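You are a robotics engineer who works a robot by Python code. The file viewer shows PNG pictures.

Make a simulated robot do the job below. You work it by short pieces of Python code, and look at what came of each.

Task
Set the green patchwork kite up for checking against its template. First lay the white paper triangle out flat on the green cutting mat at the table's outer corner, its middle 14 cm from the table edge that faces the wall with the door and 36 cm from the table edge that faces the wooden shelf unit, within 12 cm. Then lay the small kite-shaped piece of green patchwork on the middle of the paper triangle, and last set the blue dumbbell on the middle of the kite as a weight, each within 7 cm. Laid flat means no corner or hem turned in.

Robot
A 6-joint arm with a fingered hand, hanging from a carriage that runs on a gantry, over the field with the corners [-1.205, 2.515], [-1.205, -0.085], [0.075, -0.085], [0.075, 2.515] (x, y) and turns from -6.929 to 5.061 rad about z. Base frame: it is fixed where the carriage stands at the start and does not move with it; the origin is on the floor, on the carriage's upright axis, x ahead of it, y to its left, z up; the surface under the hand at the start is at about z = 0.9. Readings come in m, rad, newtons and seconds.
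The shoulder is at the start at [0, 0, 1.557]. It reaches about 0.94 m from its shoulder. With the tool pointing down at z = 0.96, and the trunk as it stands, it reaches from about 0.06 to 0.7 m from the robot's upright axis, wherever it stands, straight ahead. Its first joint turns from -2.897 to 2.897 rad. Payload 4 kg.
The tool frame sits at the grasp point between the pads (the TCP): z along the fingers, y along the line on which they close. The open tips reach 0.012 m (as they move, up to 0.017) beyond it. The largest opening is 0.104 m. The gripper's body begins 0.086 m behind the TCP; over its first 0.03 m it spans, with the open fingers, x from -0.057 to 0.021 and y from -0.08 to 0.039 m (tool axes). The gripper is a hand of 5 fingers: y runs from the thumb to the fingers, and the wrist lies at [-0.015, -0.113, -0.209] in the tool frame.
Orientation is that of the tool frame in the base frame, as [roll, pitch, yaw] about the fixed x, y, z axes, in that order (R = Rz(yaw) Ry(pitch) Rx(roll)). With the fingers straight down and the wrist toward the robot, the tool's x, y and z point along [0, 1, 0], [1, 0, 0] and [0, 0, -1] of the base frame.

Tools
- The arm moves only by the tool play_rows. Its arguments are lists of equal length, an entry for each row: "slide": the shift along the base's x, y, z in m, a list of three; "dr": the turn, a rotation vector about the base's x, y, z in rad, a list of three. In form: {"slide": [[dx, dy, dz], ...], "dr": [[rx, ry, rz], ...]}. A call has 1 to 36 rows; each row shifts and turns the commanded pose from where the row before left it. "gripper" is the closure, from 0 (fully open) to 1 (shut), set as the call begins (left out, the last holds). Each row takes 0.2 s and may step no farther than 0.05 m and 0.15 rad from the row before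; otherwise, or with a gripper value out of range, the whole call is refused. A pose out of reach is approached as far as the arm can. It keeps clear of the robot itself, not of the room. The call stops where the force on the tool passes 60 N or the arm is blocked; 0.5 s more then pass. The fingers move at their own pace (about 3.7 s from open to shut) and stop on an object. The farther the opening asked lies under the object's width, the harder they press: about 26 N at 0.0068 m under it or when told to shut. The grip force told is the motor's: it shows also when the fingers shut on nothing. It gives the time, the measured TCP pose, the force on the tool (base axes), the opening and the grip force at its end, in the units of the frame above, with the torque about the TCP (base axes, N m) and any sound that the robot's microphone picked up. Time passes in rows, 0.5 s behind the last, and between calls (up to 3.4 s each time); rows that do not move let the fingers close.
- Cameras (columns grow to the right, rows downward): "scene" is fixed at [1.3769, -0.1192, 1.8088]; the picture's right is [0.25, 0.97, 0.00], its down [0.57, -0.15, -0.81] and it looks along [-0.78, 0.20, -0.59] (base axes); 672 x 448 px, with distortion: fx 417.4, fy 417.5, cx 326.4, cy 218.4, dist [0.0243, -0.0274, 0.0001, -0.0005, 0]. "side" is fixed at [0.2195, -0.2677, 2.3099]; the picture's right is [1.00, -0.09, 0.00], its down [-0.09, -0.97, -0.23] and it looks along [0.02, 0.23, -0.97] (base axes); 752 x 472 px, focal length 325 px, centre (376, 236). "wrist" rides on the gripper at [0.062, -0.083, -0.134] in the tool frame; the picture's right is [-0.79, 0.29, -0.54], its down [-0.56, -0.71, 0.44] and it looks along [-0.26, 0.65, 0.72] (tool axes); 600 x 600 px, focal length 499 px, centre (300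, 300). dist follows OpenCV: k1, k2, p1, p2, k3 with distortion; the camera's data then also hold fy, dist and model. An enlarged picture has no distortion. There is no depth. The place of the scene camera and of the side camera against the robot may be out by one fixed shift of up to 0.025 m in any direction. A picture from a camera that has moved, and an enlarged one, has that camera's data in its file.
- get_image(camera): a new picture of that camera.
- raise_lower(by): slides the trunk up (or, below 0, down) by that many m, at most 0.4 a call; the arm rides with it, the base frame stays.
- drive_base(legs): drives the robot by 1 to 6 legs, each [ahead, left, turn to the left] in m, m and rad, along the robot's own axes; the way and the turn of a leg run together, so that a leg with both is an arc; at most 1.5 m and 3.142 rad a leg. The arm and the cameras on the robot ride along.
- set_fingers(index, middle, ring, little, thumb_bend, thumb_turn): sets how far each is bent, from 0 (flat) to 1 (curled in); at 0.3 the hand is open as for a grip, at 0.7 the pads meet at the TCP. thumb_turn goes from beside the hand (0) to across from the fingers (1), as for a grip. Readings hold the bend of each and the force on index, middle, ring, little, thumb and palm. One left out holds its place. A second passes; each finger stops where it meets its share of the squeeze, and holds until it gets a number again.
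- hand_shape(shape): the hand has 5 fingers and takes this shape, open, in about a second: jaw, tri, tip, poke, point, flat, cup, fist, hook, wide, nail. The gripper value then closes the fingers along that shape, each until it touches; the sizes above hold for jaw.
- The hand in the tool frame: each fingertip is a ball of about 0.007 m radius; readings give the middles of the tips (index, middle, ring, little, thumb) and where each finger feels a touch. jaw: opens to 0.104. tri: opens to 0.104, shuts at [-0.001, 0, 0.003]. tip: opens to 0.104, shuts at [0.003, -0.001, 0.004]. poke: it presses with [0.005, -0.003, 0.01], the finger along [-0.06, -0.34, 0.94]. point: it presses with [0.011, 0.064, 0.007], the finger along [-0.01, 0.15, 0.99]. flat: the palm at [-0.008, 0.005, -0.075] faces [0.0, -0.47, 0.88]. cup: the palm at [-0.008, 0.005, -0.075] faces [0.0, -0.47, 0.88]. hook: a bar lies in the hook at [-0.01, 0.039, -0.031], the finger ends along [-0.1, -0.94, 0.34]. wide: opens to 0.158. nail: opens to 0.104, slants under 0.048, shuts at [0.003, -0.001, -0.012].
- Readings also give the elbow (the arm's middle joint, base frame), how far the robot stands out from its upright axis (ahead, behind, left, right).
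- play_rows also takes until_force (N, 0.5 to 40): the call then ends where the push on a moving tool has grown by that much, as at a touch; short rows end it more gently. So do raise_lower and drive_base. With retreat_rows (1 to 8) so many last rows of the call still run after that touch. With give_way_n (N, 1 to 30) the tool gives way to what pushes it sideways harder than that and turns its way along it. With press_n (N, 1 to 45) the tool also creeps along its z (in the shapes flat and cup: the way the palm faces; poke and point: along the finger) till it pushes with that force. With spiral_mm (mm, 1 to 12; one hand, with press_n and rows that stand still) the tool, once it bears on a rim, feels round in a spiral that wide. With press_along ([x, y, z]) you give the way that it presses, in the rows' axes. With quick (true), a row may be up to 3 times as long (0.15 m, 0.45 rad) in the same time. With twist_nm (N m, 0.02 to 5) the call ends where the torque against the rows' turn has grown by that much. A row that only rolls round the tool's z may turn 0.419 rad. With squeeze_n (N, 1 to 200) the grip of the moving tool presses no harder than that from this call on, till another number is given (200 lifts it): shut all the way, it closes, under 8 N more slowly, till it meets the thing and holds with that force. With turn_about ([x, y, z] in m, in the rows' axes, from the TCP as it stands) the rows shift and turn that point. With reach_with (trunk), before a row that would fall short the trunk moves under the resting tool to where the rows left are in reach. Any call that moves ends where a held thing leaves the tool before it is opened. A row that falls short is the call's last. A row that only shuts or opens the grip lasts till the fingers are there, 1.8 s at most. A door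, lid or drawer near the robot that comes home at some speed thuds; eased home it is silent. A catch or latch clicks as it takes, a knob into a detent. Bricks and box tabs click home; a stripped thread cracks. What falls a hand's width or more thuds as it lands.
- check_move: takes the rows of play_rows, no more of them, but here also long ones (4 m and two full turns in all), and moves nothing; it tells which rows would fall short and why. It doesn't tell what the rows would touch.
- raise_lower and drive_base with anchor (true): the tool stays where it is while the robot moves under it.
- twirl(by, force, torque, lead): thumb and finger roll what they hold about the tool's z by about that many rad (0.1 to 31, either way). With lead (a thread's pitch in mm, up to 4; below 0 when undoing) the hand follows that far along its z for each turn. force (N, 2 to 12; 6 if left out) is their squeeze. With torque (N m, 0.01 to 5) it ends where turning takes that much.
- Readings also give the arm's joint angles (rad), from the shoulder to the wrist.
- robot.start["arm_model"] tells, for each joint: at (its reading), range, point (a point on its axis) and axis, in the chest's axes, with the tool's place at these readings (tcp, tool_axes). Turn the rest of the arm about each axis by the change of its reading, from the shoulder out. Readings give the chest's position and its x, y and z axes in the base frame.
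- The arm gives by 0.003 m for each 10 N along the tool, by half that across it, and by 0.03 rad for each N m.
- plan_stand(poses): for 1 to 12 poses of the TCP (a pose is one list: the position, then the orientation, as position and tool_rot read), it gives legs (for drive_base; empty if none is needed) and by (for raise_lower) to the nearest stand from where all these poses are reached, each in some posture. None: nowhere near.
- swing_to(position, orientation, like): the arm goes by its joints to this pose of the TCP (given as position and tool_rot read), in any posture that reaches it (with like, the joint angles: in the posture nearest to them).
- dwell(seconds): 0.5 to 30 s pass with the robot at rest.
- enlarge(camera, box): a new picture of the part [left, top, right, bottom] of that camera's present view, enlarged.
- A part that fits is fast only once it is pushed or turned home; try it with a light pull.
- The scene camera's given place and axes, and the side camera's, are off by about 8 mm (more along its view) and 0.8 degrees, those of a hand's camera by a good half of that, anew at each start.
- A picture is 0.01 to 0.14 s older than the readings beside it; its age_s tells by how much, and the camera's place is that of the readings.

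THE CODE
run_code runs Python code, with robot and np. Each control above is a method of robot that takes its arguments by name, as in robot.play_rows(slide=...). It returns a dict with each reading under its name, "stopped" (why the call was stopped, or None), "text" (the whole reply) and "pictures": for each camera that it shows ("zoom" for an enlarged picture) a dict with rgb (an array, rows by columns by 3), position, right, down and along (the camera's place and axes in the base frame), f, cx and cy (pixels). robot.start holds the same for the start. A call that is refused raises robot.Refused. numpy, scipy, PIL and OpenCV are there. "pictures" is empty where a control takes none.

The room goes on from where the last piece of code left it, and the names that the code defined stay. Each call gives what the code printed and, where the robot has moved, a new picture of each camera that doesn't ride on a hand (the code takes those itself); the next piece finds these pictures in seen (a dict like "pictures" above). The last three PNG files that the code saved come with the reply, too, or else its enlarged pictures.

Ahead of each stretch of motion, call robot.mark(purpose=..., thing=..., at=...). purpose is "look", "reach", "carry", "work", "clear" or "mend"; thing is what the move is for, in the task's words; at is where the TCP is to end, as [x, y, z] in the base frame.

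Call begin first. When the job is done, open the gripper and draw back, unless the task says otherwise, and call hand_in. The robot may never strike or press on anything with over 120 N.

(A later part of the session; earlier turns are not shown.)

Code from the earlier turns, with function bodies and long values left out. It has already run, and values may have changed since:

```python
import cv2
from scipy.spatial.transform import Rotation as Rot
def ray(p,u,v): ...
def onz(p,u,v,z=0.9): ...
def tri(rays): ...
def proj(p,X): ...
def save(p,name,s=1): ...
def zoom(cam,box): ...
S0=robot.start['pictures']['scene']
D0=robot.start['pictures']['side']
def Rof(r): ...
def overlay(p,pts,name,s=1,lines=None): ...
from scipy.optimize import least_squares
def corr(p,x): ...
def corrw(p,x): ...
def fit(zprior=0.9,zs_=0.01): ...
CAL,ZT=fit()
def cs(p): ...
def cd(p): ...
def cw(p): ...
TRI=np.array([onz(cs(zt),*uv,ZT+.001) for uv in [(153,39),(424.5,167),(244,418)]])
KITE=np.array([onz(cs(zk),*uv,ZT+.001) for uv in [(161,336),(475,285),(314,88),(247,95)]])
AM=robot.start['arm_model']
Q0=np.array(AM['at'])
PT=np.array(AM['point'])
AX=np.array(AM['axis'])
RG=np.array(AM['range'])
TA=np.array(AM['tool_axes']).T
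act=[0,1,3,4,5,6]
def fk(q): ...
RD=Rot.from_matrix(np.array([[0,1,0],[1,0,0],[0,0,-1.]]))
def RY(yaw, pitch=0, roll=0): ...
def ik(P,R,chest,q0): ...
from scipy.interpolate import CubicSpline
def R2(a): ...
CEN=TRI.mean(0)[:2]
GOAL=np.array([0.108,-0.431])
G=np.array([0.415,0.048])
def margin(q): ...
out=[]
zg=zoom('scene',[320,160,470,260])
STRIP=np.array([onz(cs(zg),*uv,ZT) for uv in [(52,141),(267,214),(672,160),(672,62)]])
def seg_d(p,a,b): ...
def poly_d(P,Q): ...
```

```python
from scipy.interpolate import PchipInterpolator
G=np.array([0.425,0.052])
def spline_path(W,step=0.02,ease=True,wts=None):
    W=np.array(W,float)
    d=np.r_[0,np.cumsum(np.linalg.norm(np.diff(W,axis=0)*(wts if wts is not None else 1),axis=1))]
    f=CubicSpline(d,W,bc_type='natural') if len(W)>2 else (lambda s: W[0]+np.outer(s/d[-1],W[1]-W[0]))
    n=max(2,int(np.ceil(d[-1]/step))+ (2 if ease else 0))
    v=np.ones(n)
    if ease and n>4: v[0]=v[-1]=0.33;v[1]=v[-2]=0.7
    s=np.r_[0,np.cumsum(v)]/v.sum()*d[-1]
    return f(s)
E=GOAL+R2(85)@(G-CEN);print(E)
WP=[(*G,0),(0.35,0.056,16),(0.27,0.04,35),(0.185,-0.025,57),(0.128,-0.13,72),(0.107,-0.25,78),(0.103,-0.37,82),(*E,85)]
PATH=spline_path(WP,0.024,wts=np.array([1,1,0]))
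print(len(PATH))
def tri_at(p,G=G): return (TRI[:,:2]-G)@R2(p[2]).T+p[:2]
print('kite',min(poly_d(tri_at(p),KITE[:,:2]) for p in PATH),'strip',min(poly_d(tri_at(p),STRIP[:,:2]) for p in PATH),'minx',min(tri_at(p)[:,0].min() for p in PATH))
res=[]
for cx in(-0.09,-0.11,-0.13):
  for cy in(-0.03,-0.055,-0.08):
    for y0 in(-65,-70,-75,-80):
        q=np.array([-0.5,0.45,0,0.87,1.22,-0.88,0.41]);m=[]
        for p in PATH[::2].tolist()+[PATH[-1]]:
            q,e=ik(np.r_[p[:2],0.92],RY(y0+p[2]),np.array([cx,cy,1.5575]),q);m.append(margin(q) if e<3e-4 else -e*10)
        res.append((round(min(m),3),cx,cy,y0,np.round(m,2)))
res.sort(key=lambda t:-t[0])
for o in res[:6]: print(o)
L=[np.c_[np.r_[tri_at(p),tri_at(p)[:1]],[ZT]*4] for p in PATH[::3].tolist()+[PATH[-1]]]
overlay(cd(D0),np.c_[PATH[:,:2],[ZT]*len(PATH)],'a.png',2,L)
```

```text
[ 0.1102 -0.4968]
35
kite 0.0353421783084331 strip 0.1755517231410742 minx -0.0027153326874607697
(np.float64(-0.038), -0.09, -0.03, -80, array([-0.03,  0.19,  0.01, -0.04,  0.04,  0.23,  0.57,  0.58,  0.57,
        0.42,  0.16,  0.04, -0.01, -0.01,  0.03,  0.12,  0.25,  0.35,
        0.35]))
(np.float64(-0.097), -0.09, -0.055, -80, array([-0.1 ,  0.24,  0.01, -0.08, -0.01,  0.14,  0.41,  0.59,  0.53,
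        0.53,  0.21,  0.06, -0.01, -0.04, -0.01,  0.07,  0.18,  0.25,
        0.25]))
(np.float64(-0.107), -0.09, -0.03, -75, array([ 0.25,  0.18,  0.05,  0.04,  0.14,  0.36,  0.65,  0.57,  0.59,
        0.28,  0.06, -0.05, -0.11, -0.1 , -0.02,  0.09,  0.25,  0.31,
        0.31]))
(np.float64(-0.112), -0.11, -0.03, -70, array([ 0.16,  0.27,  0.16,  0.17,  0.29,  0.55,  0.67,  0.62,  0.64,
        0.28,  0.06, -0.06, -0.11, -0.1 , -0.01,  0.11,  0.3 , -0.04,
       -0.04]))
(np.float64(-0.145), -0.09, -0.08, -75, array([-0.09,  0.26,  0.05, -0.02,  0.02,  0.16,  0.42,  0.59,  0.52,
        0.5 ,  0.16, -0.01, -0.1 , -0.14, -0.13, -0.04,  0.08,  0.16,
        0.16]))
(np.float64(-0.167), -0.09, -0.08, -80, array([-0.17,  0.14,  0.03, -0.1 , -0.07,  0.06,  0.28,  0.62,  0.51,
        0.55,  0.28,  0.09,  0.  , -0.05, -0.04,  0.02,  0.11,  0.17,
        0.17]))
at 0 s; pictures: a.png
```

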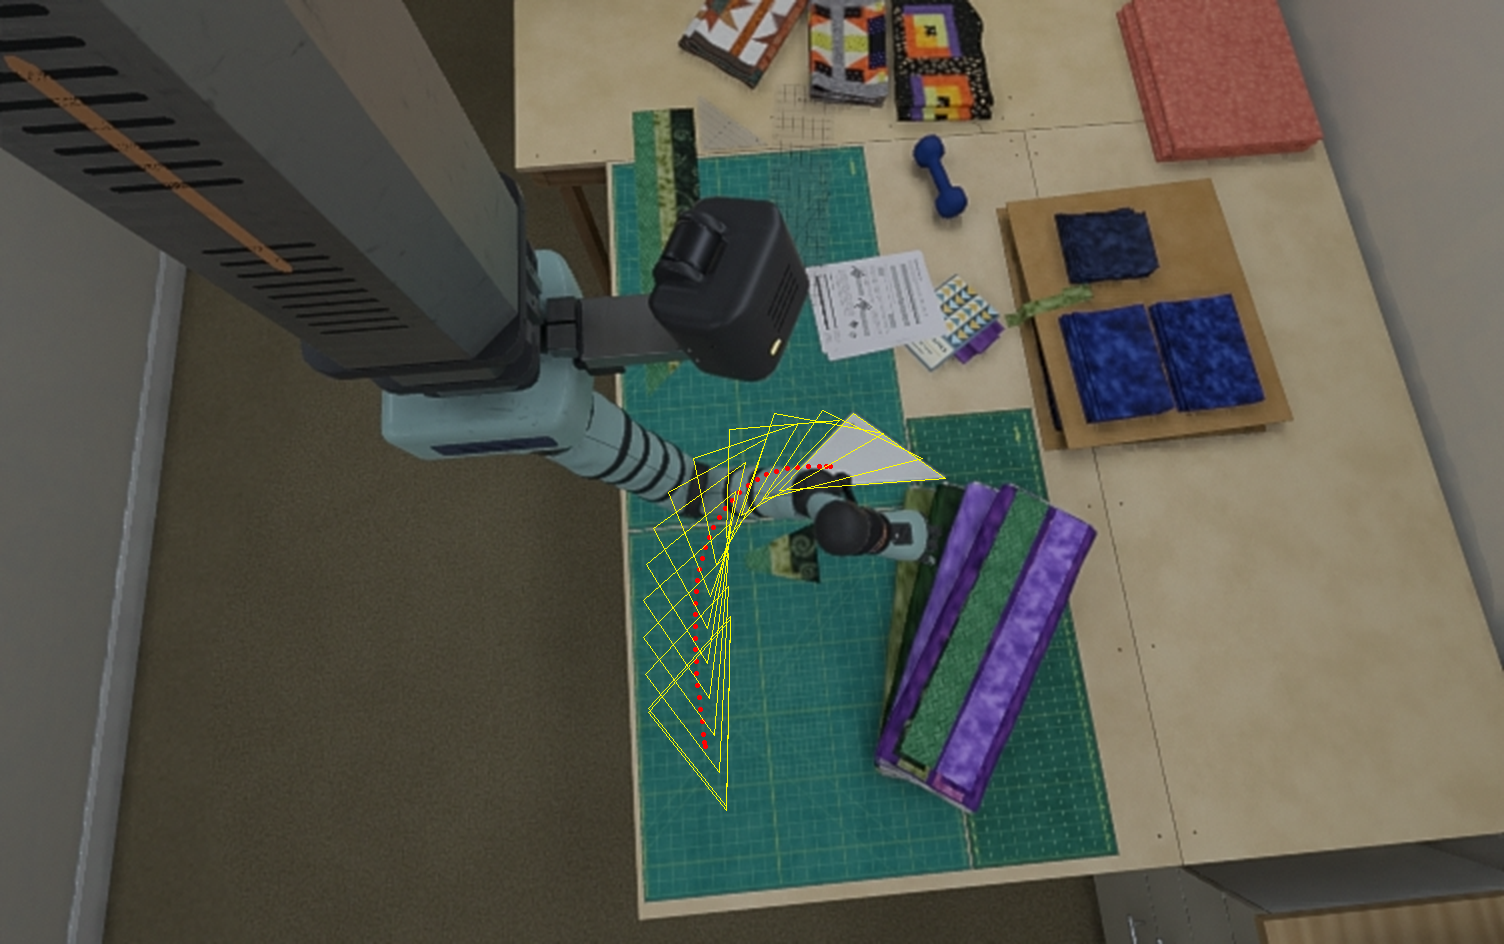

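```python
from scipy.interpolate import RegularGridInterpolator
from scipy.optimize import minimize
rads=np.arange(0.16,0.68,0.02);yaws=np.arange(-100,101,5)
MT=np.zeros((len(rads),len(yaws)))
for i,rad in enumerate(rads):
    for sg in(-1,1):
        q=np.array([0,0.0,0,1.5,0,-0.9,0])
        for y in range(0,101,5):
            q,e=ik(np.array([rad,0,0.92]),RY(sg*y),np.array([0,0,1.5575]),q)
            mm=np.minimum(q-RG[:,0],RG[:,1]-q);mm[3]*=0.5
            MT[i,list(yaws).index(sg*y)]=mm[act].min() if e<3e-4 else -e*10
MI=RegularGridInterpolator((rads,yaws),MT,bounds_error=False,fill_value=None)
def build(x):
    cx,cy,y0=x[:3]; r=x[3:10]
    E=GOAL+R2(r[6])@(G-CEN)
    WP=[(*G,0),(0.35,0.056,r[0]),(0.27,0.04,r[1]),(0.18,-0.02,r[2]),(0.118,-0.125,r[3]),(0.095,-0.25,r[4]),(0.097,-0.37,r[5]),(*E,r[6])]
    return spline_path(WP,0.024,wts=np.array([1,1,0]))
def score(x,v=False):
    P=build(x);d=P[:,:2]-x[:2]
    m=MI(np.c_[np.hypot(*d.T),x[2]+P[:,2]-np.degrees(np.arctan2(d[:,1],d[:,0]))])
    c=min(poly_d(tri_at(p),KITE[:,:2]) for p in P[6:])
    if v: print(m.round(2),c,min(tri_at(p)[:,0].min() for p in P))
    return -(m.min()-20*max(0,0.035-c)-0.004*np.sum(np.diff(P[2:-2,2],2)**2)-0.004*max(0,84-x[9]))
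sc=np.array([.01,.01]+[2]*8)
x0=np.array([-0.1,-0.01,-77,17,35,54,66,73,81,85.])
s=minimize(lambda u:score(x0+u*sc),np.zeros(10),method='Nelder-Mead',options=dict(maxfev=700,initial_simplex=np.r_[np.zeros((1,10)),np.eye(10)]))
XB=x0+s.x*sc;print(XB,s.fun);score(XB,True)
```

```text
[ -0.0926  -0.0029 -81.1836  19.7639  36.1787  50.8163  63.6008  72.9256
  80.6819  83.9844] -0.03316124489177287
[0.04 0.14 0.17 0.09 0.05 0.04 0.05 0.07 0.11 0.17 0.25 0.33 0.34 0.32
 0.3  0.29 0.29 0.3  0.32 0.34 0.27 0.18 0.12 0.08 0.05 0.04 0.04 0.06
 0.09 0.14 0.2  0.27 0.26 0.13 0.04] 0.0351038568127983 -0.006583938533550895
at 0 s; pictures: none, as the robot has not moved
```

```python
PATH=build(XB);Y0=-80.0
CH=np.array([-0.095,0,1.5575])
def slide_pose(p,ch=CH,pitch=0):
    d=p[:2]-ch[:2];rel=Y0+p[2]-np.degrees(np.arctan2(d[1],d[0]))
    return RY(Y0+p[2],pitch,-5*np.tanh(rel/30))
q=np.array([-0.5,0.45,0,0.87,1.22,-0.88,0.41]);qs=[]
for p in PATH:
    q,e=ik(np.r_[p[:2],0.92],slide_pose(p),CH,q);qs.append(q);
    if e>1e-4: print('miss',p,e)
print(np.round([margin(q) for q in qs],2));print(np.abs(np.diff(qs,axis=0)).max(0))
def chk(Ps,Rs,ch,q):
    m=[]
    for P,R in zip(Ps,Rs):
        q,e=ik(np.array(P),R,np.array(ch),q);m.append(margin(q) if e<3e-4 else -e*10)
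    print(np.round(m,2));return q
A=spline_path([(0.373,-0.14,1.2,0,0,0),(0.412,-0.02,1.09,-38,0,2.5),(0.424,0.042,0.99,-69,0,4.5),(0.425,0.052,0.94,-80,0,5)],0.035,wts=np.array([1,1,1,.003,0,0]))
print(A)
chk(A[:,:3],[RY(*a[3:]) for a in A],CH,Q0)
```

```text
[0.28 0.24 0.18 0.14 0.13 0.15 0.18 0.23 0.29 0.36 0.46 0.59 0.65 0.61
 0.58 0.56 0.57 0.59 0.63 0.51 0.39 0.3  0.23 0.18 0.15 0.13 0.12 0.13
 0.15 0.19 0.23 0.29 0.36 0.42 0.45]
[0.3498 0.1263 0.     0.2181 0.297  0.0373 0.1507]
[[  0.373   -0.14     1.2      0.       0.       0.    ]
 [  0.3755  -0.133    1.1941  -2.0285   0.       0.1301]
 [  0.3808  -0.1181   1.1815  -6.3395   0.       0.4069]
 [  0.3881  -0.097    1.1634 -12.5462   0.       0.8072]
 [  0.3952  -0.0762   1.1451 -18.8546   0.       1.2177]
 [  0.4017  -0.056    1.1264 -25.3146   0.       1.6435]
 [  0.4076  -0.0364   1.1072 -31.9763   0.       2.0897]
 [  0.4126  -0.0177   1.0875 -38.8896   0.       2.5612]
 [  0.4167  -0.0001   1.0669 -46.0487   0.       3.0551]
 [  0.4198   0.0158   1.0452 -53.2931   0.       3.5468]
 [  0.4222   0.0293   1.022  -60.4365   0.       4.0076]
 [  0.4237   0.0398   0.9969 -67.2922   0.       4.4091]
 [  0.4246   0.0469   0.9696 -73.7065   0.       4.7283]
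 [  0.4249   0.0505   0.9495 -77.9991   0.       4.9158]
 [  0.425    0.052    0.94   -80.       0.       5.    ]]
[ 0.18  0.22  0.3   0.39  0.42 -0.01 -0.15 -0.26 -0.36 -0.44 -0.56 -0.69
 -0.82 -0.92 -0.96]
at 0 s; pictures: none, as the robot has not moved
```

```python
LAST={}
def show(r):
    global LAST;LAST=r
    for k in ['stopped','time','position','tool_rot','ft_force','moment','width','gripper_force','bend','finger forces','fingertips','joint angles','chest position','robot x, y, heading']:
        print(k,r.get(k))
    for k in r:
        if k not in robot.start: print('*',k,r[k])
def rows(Ps,Rs):
    Ps=np.array(Ps)
    return dict(slide=np.diff(Ps,axis=0).tolist(),dr=[(Rs[i+1]*Rs[i].inv()).as_rotvec().tolist() for i in range(len(Rs)-1)])
robot.mark(purpose='reach',thing='white paper triangle',at=[0.425,0.052,0.92])
r=robot.drive_base(legs=[[-0.095,0,0]]);show(r)
CH=np.array(r['chest position'])
qa=np.array(r['joint angles']);qb,e=ik(np.array([0.425,0.052,0.945]),slide_pose(PATH[0],CH),CH,qs[0]);print(qb,e)
v=np.ones(16);v[0]=v[-1]=0.33;v[1]=v[-2]=0.7;ss=np.r_[0,np.cumsum(v)]/v.sum()
F=[fk(qa+(qb-qa)*s) for s in ss]
Ps=np.array([f[0]+CH for f in F]);Rs=[Rot.from_matrix(f[1]) for f in F]
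print(Ps)
Ps[0]=r['position'];Rs[0]=Rof(r)
rw=rows(Ps,Rs);print(np.linalg.norm(rw['slide'],axis=1),np.linalg.norm(rw['dr'],axis=1))
print(robot.check_move(**rw)['text'])
```

```text
stopped None
time 1.4
position [0.3727, -0.1401, 1.2001]
tool_rot [-3.141, 0.0, 1.568]
ft_force [-0.4, 0.2, 0.2]
moment [-0.01, -0.04, -0.01]
width 0.1038
gripper_force 0.0
bend [0.3, 0.3, 0.3, 0.3, 0.3, 0.98]
finger forces [0.0, 0.1, 0.1, 0.1, 0.0, 0.0]
fingertips [[0.0107, 0.059, 0.0035], [-0.0104, 0.0588, 0.0045], [-0.0313, 0.0588, 0.0], [-0.0553, 0.0547, -0.0177], [0.0001, -0.0584, 0.002]]
joint angles [0.281, 0.307, 0.0, 2.091, 0.703, -1.831, -0.913]
chest position [-0.0961, 0.0006, 1.5567]
robot x, y, heading [-0.0938, 0.0017, -0.002]
[-0.4776  0.6246  0.      0.6157  1.3226 -0.9098  0.6896] 7.767310769521552e-13
[[ 0.3722 -0.1395  1.2   ]
 [ 0.3802 -0.1341  1.1934]
 [ 0.3962 -0.1222  1.1791]
 [ 0.4168 -0.1042  1.1578]
 [ 0.4343 -0.0856  1.1357]
 [ 0.4486 -0.0668  1.113 ]
 [ 0.4596 -0.0482  1.0901]
 [ 0.4671 -0.0303  1.0673]
 [ 0.4711 -0.0135  1.0449]
 [ 0.4719  0.0019  1.0236]
 [ 0.4695  0.0155  1.0038]
 [ 0.4644  0.027   0.986 ]
 [ 0.4569  0.0363  0.9707]
 [ 0.4475  0.0435  0.9585]
 [ 0.4368  0.0486  0.9499]
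 [ 0.4288  0.0511  0.9461]
 [ 0.425   0.052   0.945 ]]
[0.0117 0.0246 0.0346 0.0338 0.0327 0.0315 0.03   0.0282 0.0263 0.0241
 0.0218 0.0194 0.017  0.0147 0.0092 0.0041] [0.0405 0.0905 0.1271 0.1245 0.1216 0.1187 0.1157 0.1128 0.1101 0.1077
 0.1057 0.1042 0.1034 0.1033 0.0727 0.0345]
every row is in reach
fingertips at the last pose, as now bent (base frame): [[0.446, -0.003, 0.943], [0.426, -0.008, 0.94], [0.405, -0.012, 0.942], [0.379, -0.012, 0.958], [0.415, 0.11, 0.943]]
at 1 s; pictures: scene, side
```

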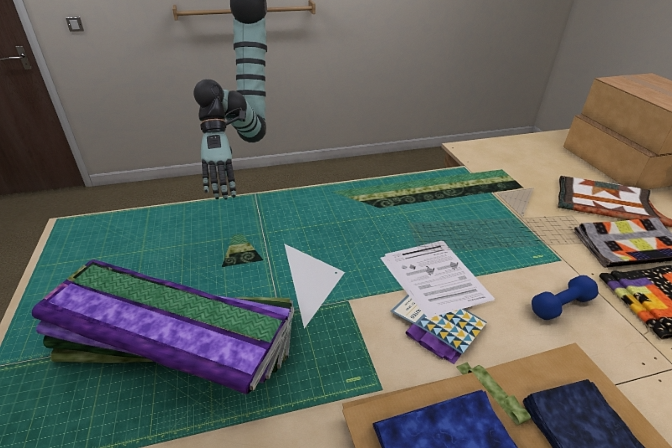

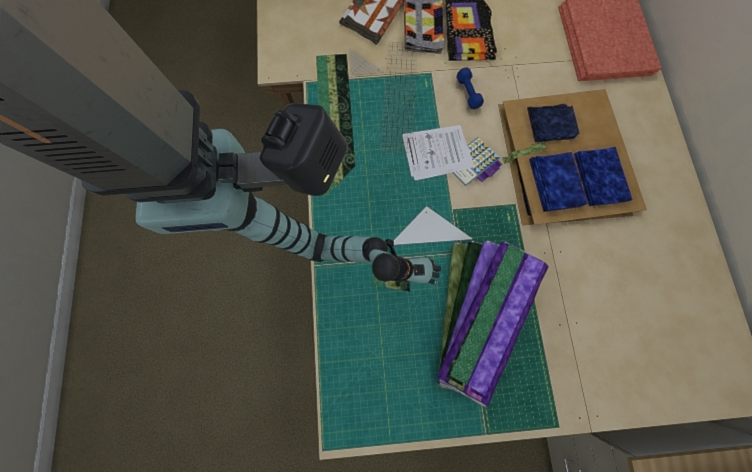

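```python
r=robot.play_rows(**rw,gripper=0.68);show(r)
def tipsW(r): return Rof(r).apply(np.array(r['fingertips']))+r['position']
print(tipsW(r))
def wrist():
    return robot.get_image(camera='wrist')['pictures']['wrist']
w=wrist()
T=tipsW(r);Tg=T.copy();Tg[:,2]=ZT
overlay(cw(w),np.r_[T,Tg],'a.png',1.5,[np.r_[TRI,TRI[:1]],np.r_[KITE,KITE[:1]]])
W1=w
```

```text
stopped None
time 5.0
position [0.4241, 0.0502, 0.9443]
tool_rot [-3.139, -0.093, 0.178]
ft_force [-0.4, 0.1, -0.3]
moment [-0.01, 0.02, 0.03]
width 0.0313
gripper_force 0.1
bend [0.57, 0.57, 0.57, 0.57, 0.58, 1.0]
finger forces [0.1, 0.0, 0.0, 0.2, 0.0, 0.0]
fingertips [[0.0078, 0.024, 0.0038], [-0.0096, 0.0228, 0.0038], [-0.0287, 0.0239, -0.0001], [-0.0476, 0.0251, -0.012], [-0.0002, -0.0245, 0.0033]]
joint angles [-0.48, 0.609, 0.0, 0.646, 1.33, -0.911, 0.675]
chest position [-0.0965, 0.0006, 1.5567]
robot x, y, heading [-0.0942, 0.0017, -0.002]
* joints allow a turn about the tool's z of [0.175, -2.967]
[[0.4363 0.028  0.9412]
 [0.4191 0.0261 0.9396]
 [0.4002 0.0216 0.9417]
 [0.3808 0.0169 0.9518]
 [0.4199 0.0743 0.9411]]
at 5 s; pictures: scene, side, a.png
```

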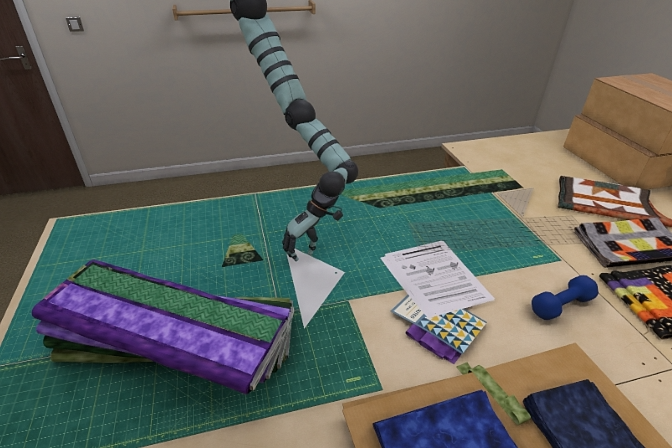

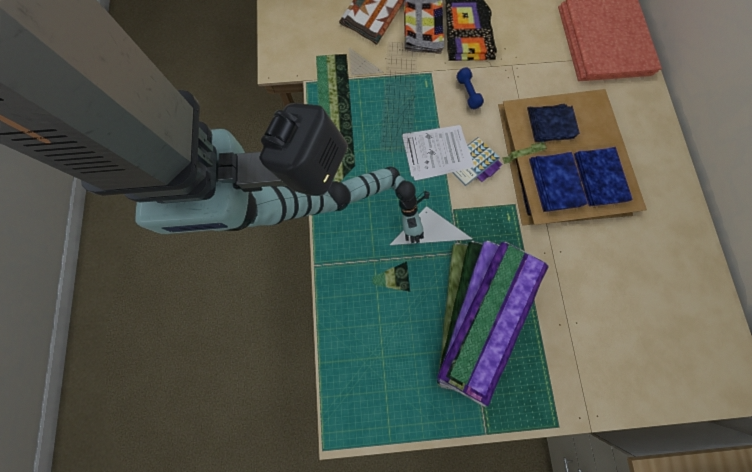

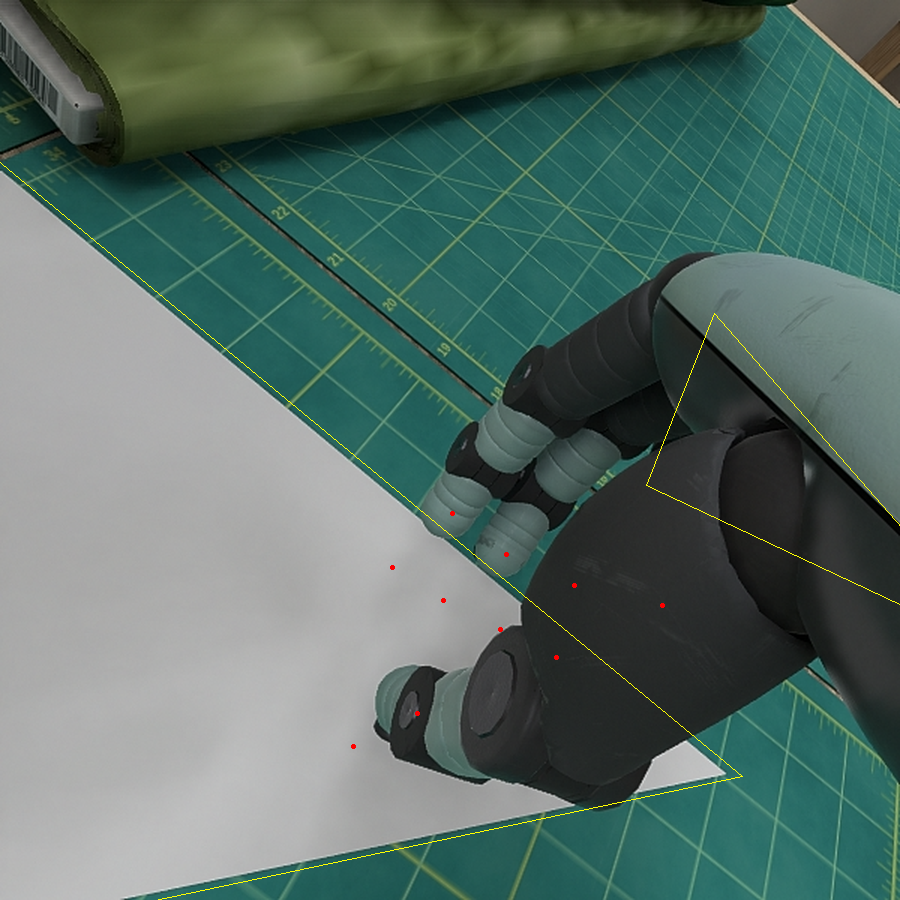

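```python
FT=np.array(r['fingertips']);CH=np.array(r['chest position'])
from scipy.optimize import brentq
def level_pose(p):
    def f(a):
        z=slide_pose(p,CH,a).apply(FT)[:,2];return z[4]-z[:3].min()
    return slide_pose(p,CH,brentq(f,-6,6))
def lin(r,P,R,n,ease=False):
    P0=np.array(r['position']);R0=Rof(r);rv=(R*R0.inv()).as_rotvec()
    v=np.ones(n)
    if ease and n>4: v[0]=v[-1]=0.33;v[1]=v[-2]=0.7
    s=np.r_[0,np.cumsum(v)]/v.sum()
    return [P0+(np.array(P)-P0)*t for t in s],[Rot.from_rotvec(rv*t)*R0 for t in s]
R1=level_pose(PATH[0])
Ps,Rs=lin(r,[0.426,0.053,0.922],R1,5)
Ps+= [np.array([0.426,0.053,z]) for z in np.arange(0.920,0.905,-0.002)];Rs+=[R1]*(len(Ps)-len(Rs))
r=robot.play_rows(**rows(Ps,Rs),until_force=1.5);show(r);print(tipsW(r));print(r['text'][:600])
w=wrist();save(w,'a.png',1.5)
z=zoom('scene',[255,225,367,300]);save(z,'b.png')
```

```text
stopped stopped in row 10: the force on the tool changed by as much as was asked; the commanded pose now lies on the row's line, as far along as the tool got
time 7.5
position [0.4281, 0.0553, 0.9152]
tool_rot [3.109, -0.083, 0.173]
ft_force [0.6, 0.7, -0.9]
moment [0.02, -0.02, -0.02]
width 0.0315
gripper_force 0.0
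bend [0.57, 0.57, 0.57, 0.57, 0.58, 1.0]
finger forces [0.0, 0.0, 0.0, 0.0, 0.0, 0.1]
fingertips [[0.0078, 0.024, 0.0038], [-0.0096, 0.0228, 0.0038], [-0.0287, 0.0239, -0.0001], [-0.0476, 0.0251, -0.012], [0.0001, -0.0236, 0.0033]]
joint angles [-0.483, 0.728, 0.0, 0.276, 1.11, -0.812, 0.997]
chest position [-0.0965, 0.0006, 1.5567]
robot x, y, heading [-0.0942, 0.0017, -0.002]
* joints allow a turn about the tool's z of [0.0, -2.793]
* stopped in row 10 the force on the tool changed by as much as was asked; the commanded pose now lies on the row's line, as far along as the tool got
[[0.4402 0.0329 0.9128]
 [0.4229 0.0311 0.9114]
 [0.404  0.0268 0.9137]
 [0.3846 0.0226 0.924 ]
 [0.4245 0.0785 0.9112]]
time: 7.5
position: [0.4281, 0.0553, 0.9152]
tool_rot: [3.109, -0.083, 0.173]
ft_force: [0.6, 0.7, -0.9]
moment: [0.02, -0.02, -0.02]
width: 0.0315
gripper_force: 0.0
shape: jaw
bend: [0.57, 0.57, 0.57, 0.57, 0.58, 1.0]
finger forces: [0.0, 0.0, 0.0, 0.0, 0.0, 0.1]
fingertips: [[0.0078, 0.024, 0.0038], [-0.0096, 0.0228, 0.0038], [-0.0287, 0.0239, -0.0001], [-0.0476, 0.0251, -0.012], [0.0001, -0.0236, 0.0033]]
joint angles: [-0.483, 0.728, 0.0, 0.276, 1.11, -0.812, 0.997]
elbow: [0.1515, 0.1298, 1.3013]
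joints allow a turn about the tool's z of: [0.0, -2.793]
trunk travel left (down, up): [-0.5
at 7 s; pictures: scene, side, a.png, b.png
```

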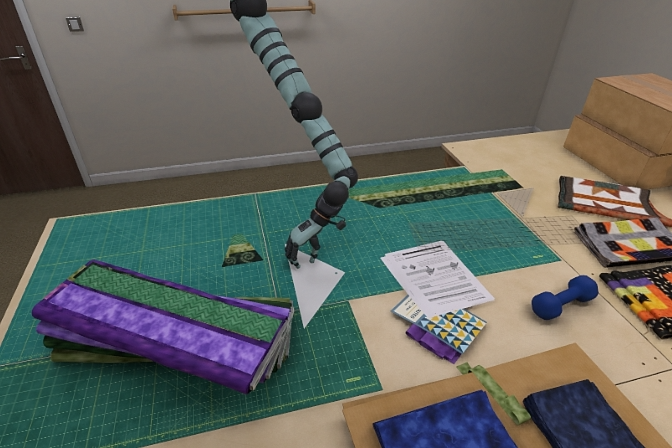

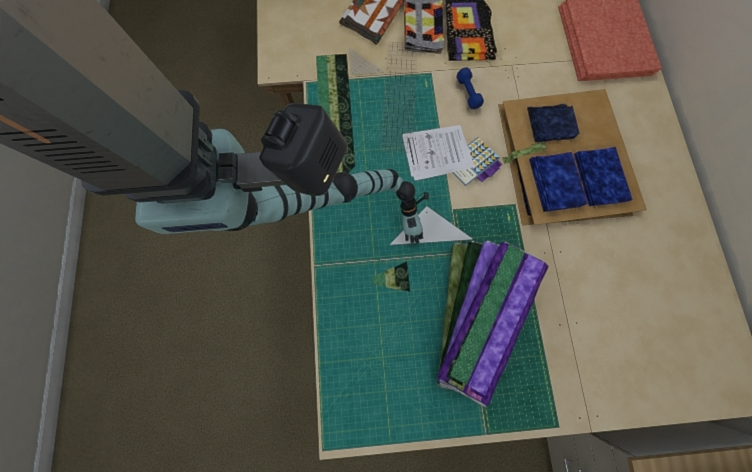

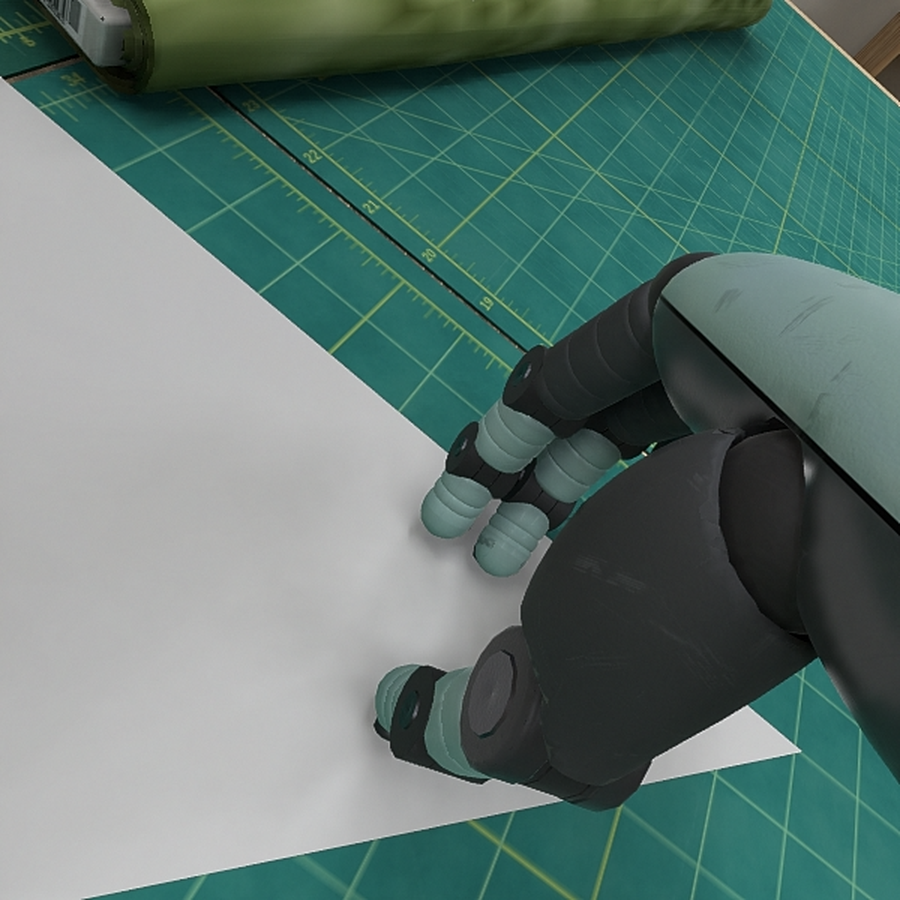

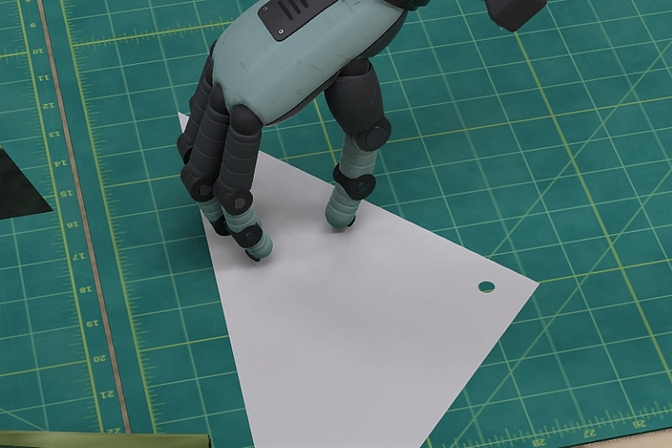

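```python
G1=np.array(r['position'][:2]);Wref=w
PR=[level_pose(p) for p in PATH]
zl=np.array([-R.apply(FT)[:,2].min() for R in PR])
PP=np.array([np.r_[p[:2]+R2(p[2])@(G1-G),r['position'][2]+zl[i]-zl[0]] for i,p in enumerate(PATH)])
print(robot.check_move(**rows(PP,PR))['text'])
idx=[0,0,0,0]+list(range(0,8))
robot.mark(purpose='carry',thing='white paper triangle',at=PP[-1].round(3).tolist())
r=robot.play_rows(**rows(PP[idx],[PR[i] for i in idx]),press_n=3,press_along=[0,0,-1]);show(r);print(tipsW(r),PP[7])
def tri3(p): 
    t=tri_at(p);return np.c_[np.r_[t,t[:1]],[0.904]*4]
w=wrist();overlay(cw(w),[],'a.png',1.5,[tri3(PATH[7])])
z=zoom('scene',[210,200,390,320]);overlay(cs(z),[],'b.png',1.5,[tri3(PATH[7])])
```

```text
every row is in reach
fingertips at the last pose, as now bent (base frame): [[0.128, -0.485, 0.911], [0.128, -0.503, 0.913], [0.13, -0.52, 0.919], [0.132, -0.539, 0.932], [0.081, -0.496, 0.912]]
stopped None
time 10.2
position [0.2837, 0.0494, 0.9139]
tool_rot [3.107, -0.079, 0.766]
ft_force [0.3, -0.2, 3.9]
moment [0.09, 0.05, -0.01]
width 0.033
gripper_force 0.1
bend [0.57, 0.57, 0.57, 0.57, 0.57, 1.0]
finger forces [0.1, 0.0, 0.0, 0.1, 0.2, 0.0]
fingertips [[0.0078, 0.024, 0.0038], [-0.0105, 0.025, 0.0039], [-0.0287, 0.0239, -0.0001], [-0.0476, 0.0251, -0.012], [-0.0001, -0.0231, 0.003]]
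joint angles [-0.651, -0.042, 0.0, 1.522, 1.253, -0.862, 0.262]
chest position [-0.0963, 0.0007, 1.5567]
robot x, y, heading [-0.0942, 0.0017, -0.002]
* joints allow a turn about the tool's z of [0.175, -2.094]
[[ 0.3062  0.0376  0.9116]
 [ 0.2937  0.0242  0.91  ]
 [ 0.2796  0.0123  0.9126]
 [ 0.2659 -0.002   0.923 ]
 [ 0.2679  0.0661  0.9101]] [0.2836 0.0489 0.9152]
at 10 s; pictures: scene, side, a.png, b.png
```

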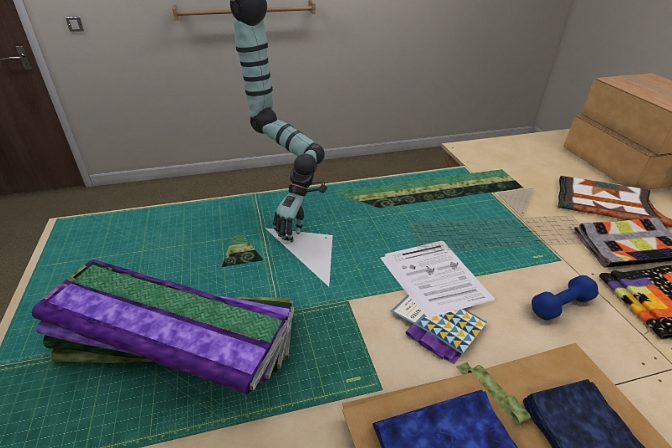

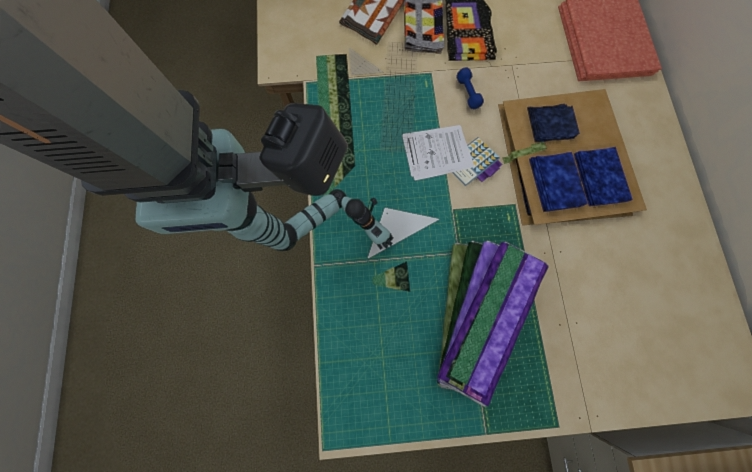

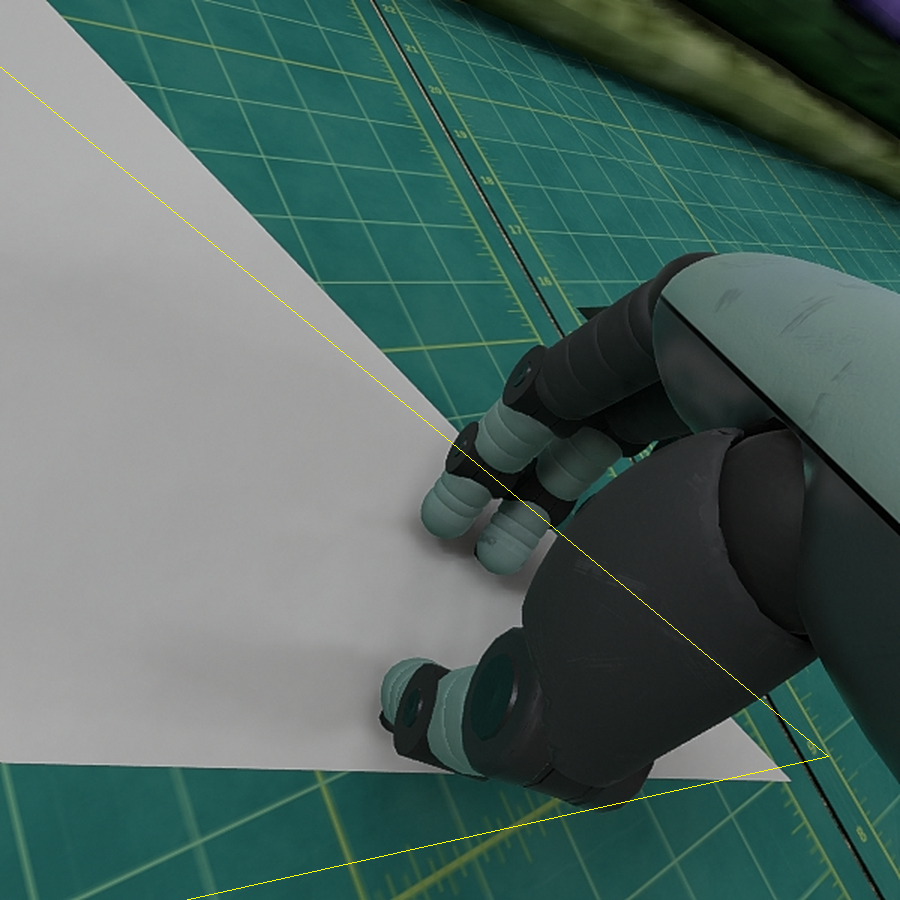

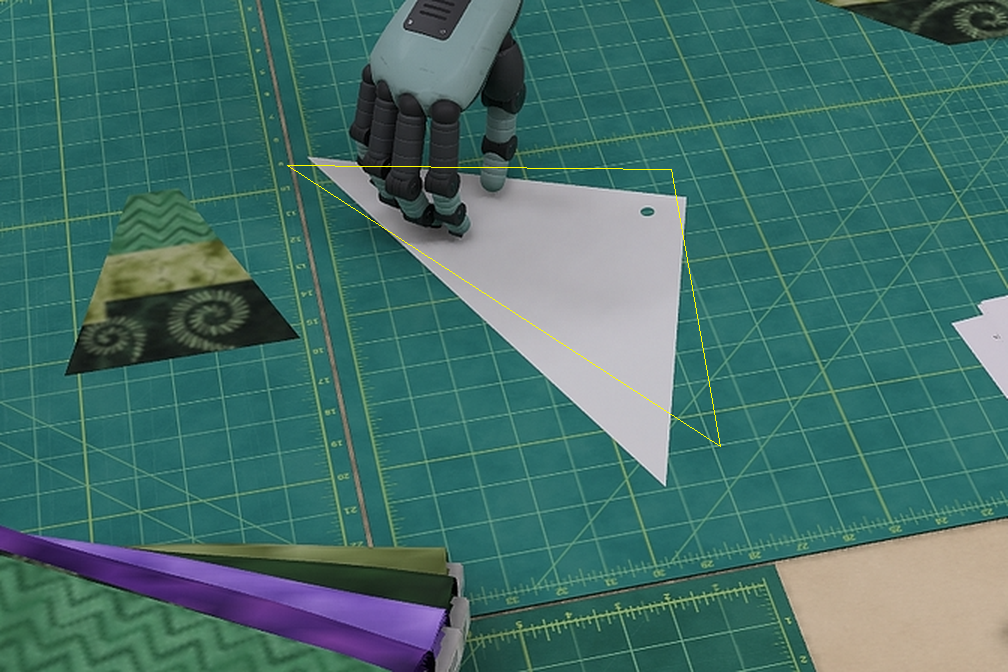

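```python
def fit_tri(guess,cam='scene',box=None,name=None,zz=0.904):
    # guess: (gx,gy,rot) pose of paper point G; edge-based fit
    c=cs if cam=='scene' else cd
    P0=c(S0 if cam=='scene' else D0)
    if box is None:
        uv=np.array([proj(P0,np.r_[t,zz]) for t in tri_at(np.array(guess))])
        H,W=P0['rgb'].shape[:2]
        box=[int(max(0,uv[:,0].min()-22)),int(max(0,uv[:,1].min()-18)),int(min(W,uv[:,0].max()+22)),int(min(H,uv[:,1].max()+18))]
    p=c(zoom(cam,box));im=p['rgb'].astype(int)
    m=((im.min(2)>120)&(im.max(2)-im.min(2)<22)&(im[...,2]>=im[...,1]-3)).astype(np.uint8)
    teal=((im[...,0]<70)&(im[...,1]>70)&(im[...,1]-im[...,0]>35)).astype(np.uint8)
    m=cv2.morphologyEx(m,cv2.MORPH_OPEN,np.ones((3,3),np.uint8))
    e=(m-cv2.erode(m,np.ones((3,3),np.uint8)))&cv2.dilate(teal,np.ones((7,7),np.uint8))
    vs,us=np.nonzero(e);X=np.array([onz(p,u,v,zz)[:2] for u,v in zip(us[::3],vs[::3])])
    def f(g):
        t=tri_at(g);D=[]
        for i in range(3):
            a,b=t[i],t[(i+1)%3];n=np.array([-(b-a)[1],(b-a)[0]]);n/=np.linalg.norm(n);D.append((X-a)@n)
        return np.max(D,axis=0)
    s=least_squares(f,np.array(guess,float),loss='soft_l1',f_scale=0.005,x_scale=[1,1,400])
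    s=least_squares(f,s.x,loss='cauchy',f_scale=0.002,x_scale=[1,1,400])
    print(cam,'pose',s.x,'centroid',tri_at(s.x).mean(0),'med res',np.median(np.abs(s.fun)))
    if name: overlay(p,[],name,1.5,[tri3(s.x)])
    return s.x
g=fit_tri(PATH[7],'scene',name='a.png');g2=fit_tri(PATH[7],'side',name='b.png');print(PATH[7])
z=zoom('wrist',[220,280,420,520]);save(z,'c.png')
```

```text
scene pose [ 0.2911  0.0454 24.8705] centroid [0.3471 0.0801] med res 0.00024528082447888003
side pose [ 0.2936  0.0473 24.8052] centroid [0.3496 0.082 ] med res 0.0002866605690142933
[ 0.2828  0.0445 33.8634]
at 10 s; pictures: a.png, b.png, c.png
```

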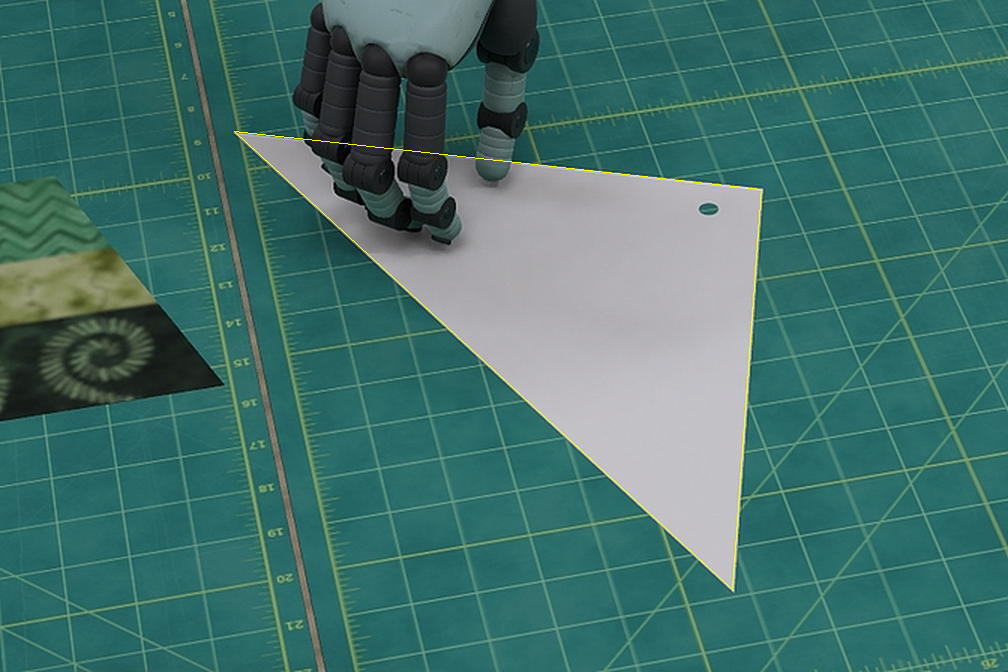

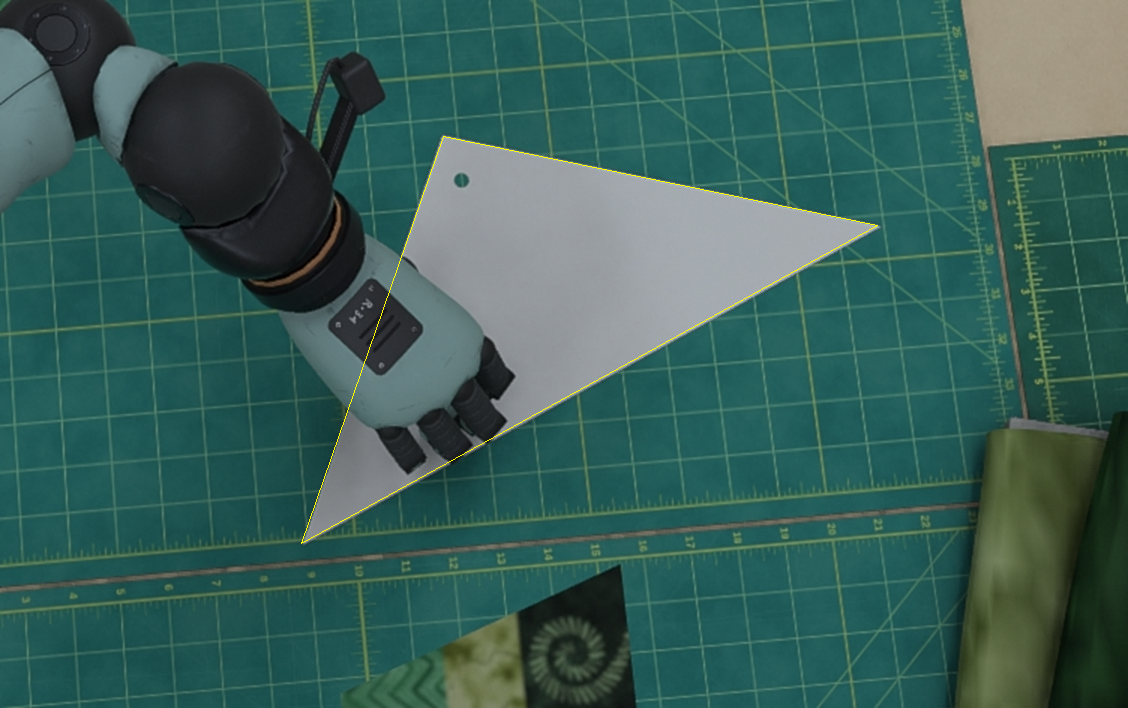

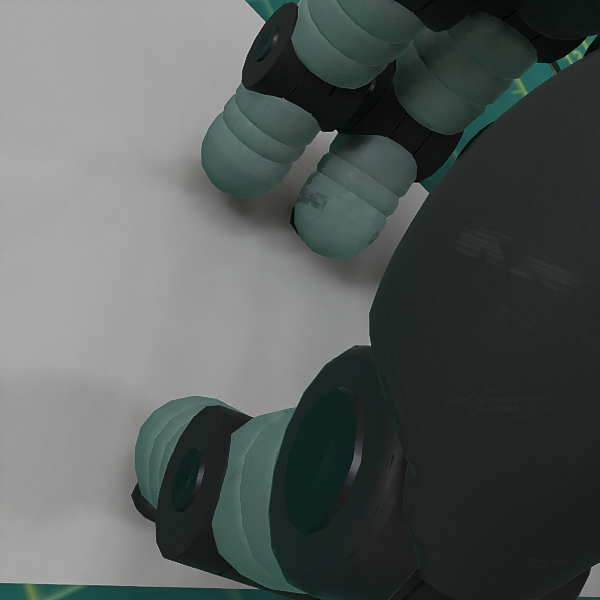

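```python
LEAN=6.5
def slide_pose(p,ch=CH,pitch=0):
    d=p[:2]-ch[:2];rel=Y0+p[2]-np.degrees(np.arctan2(d[1],d[0]))
    return RY(Y0+p[2],pitch,-(5 if rel<0 else LEAN)*np.tanh(rel/30))
def mk(WP,r,step=0.02):
    P=spline_path(WP,step,wts=np.array([1,1,0]))
    Rr=[level_pose(p) for p in P];zl=np.array([-R.apply(FT)[:,2].min() for R in Rr])
    Pp=np.c_[P[:,:2],r['position'][2]+zl-zl[0]]
    return P,Pp,Rr
p0=r['position']
Pall,Pp,Rr=mk([(p0[0],p0[1],33.9),(0.22,0.028,46),(0.16,-0.012,57),(0.10,-0.11,66),(0.072,-0.24,72),(0.075,-0.37,81),(0.10,-0.51,90)],r)
chk(Pp,Rr,CH,np.array(r['joint angles']))
P,Pp,Rr=mk([(p0[0],p0[1],33.9),(0.22,0.028,46),(0.16,-0.012,57)],r,0.018)
rw=rows(Pp,Rr);print(robot.check_move(**rw)['text'][:200])
r=robot.play_rows(**rw,press_n=3.5,press_along=[0,0,-1]);show(r);print(tipsW(r))
g=fit_tri((0.175,-0.012,45),'scene',name='a.png')
def inpaper(r,g): return ((tipsW(r)[[0,1,4],:2]-g[:2])@R2(g[2]))
print(inpaper(r,g))
w=wrist();overlay(cw(w),[],'b.png',1.2,[tri3(g)])
```

```text
[ 0.23  0.24  0.28  0.34  0.41  0.49  0.6   0.65  0.6   0.55  0.52  0.51
  0.52  0.53  0.57  0.49  0.39  0.32  0.26  0.22  0.18  0.15  0.13  0.11
  0.1   0.1   0.11  0.12  0.14  0.17  0.21  0.27  0.33  0.33 -0.04 -0.09]
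every row is in reach
fingertips at the last pose, as now bent (base frame): [[0.185, -0.015, 0.909], [0.178, -0.031, 0.909], [0.171, -0.048, 0.912], [0.163, -0.067, 0.923], [0.138, -0.004, 0.909]]
stopped None
time 12.7
position [0.1606, -0.0121, 0.9148]
tool_rot [3.117, -0.046, 1.17]
ft_force [1.0, 0.1, 3.1]
moment [0.05, 0.07, -0.01]
width 0.0307
gripper_force 0.1
bend [0.57, 0.57, 0.57, 0.57, 0.59, 1.0]
finger forces [0.0, 0.0, 0.1, 0.1, 0.2, 0.1]
fingertips [[0.0078, 0.024, 0.0038], [-0.0105, 0.025, 0.0039], [-0.0287, 0.0239, -0.0001], [-0.0476, 0.0251, -0.012], [-0.0006, -0.0242, 0.0034]]
joint angles [-0.424, -0.555, 0.0, 1.929, 0.63, -0.747, 0.26]
chest position [-0.0964, 0.0007, 1.5567]
robot x, y, heading [-0.0942, 0.0017, -0.002]
* joints allow a turn about the tool's z of [0.349, 0.0]
[[ 0.1859 -0.0142  0.912 ]
 [ 0.1797 -0.0314  0.911 ]
 [ 0.1714 -0.0478  0.9142]
 [ 0.1647 -0.0661  0.9252]
 [ 0.1382 -0.0031  0.9108]]
scene pose [ 0.1639 -0.0149 43.7313] centroid [0.2056 0.036 ] med res 0.00030717477421609603
[[ 0.0164 -0.0147]
 [ 0.     -0.0228]
 [-0.0103  0.0263]]
at 13 s; pictures: scene, side, a.png, b.png
```

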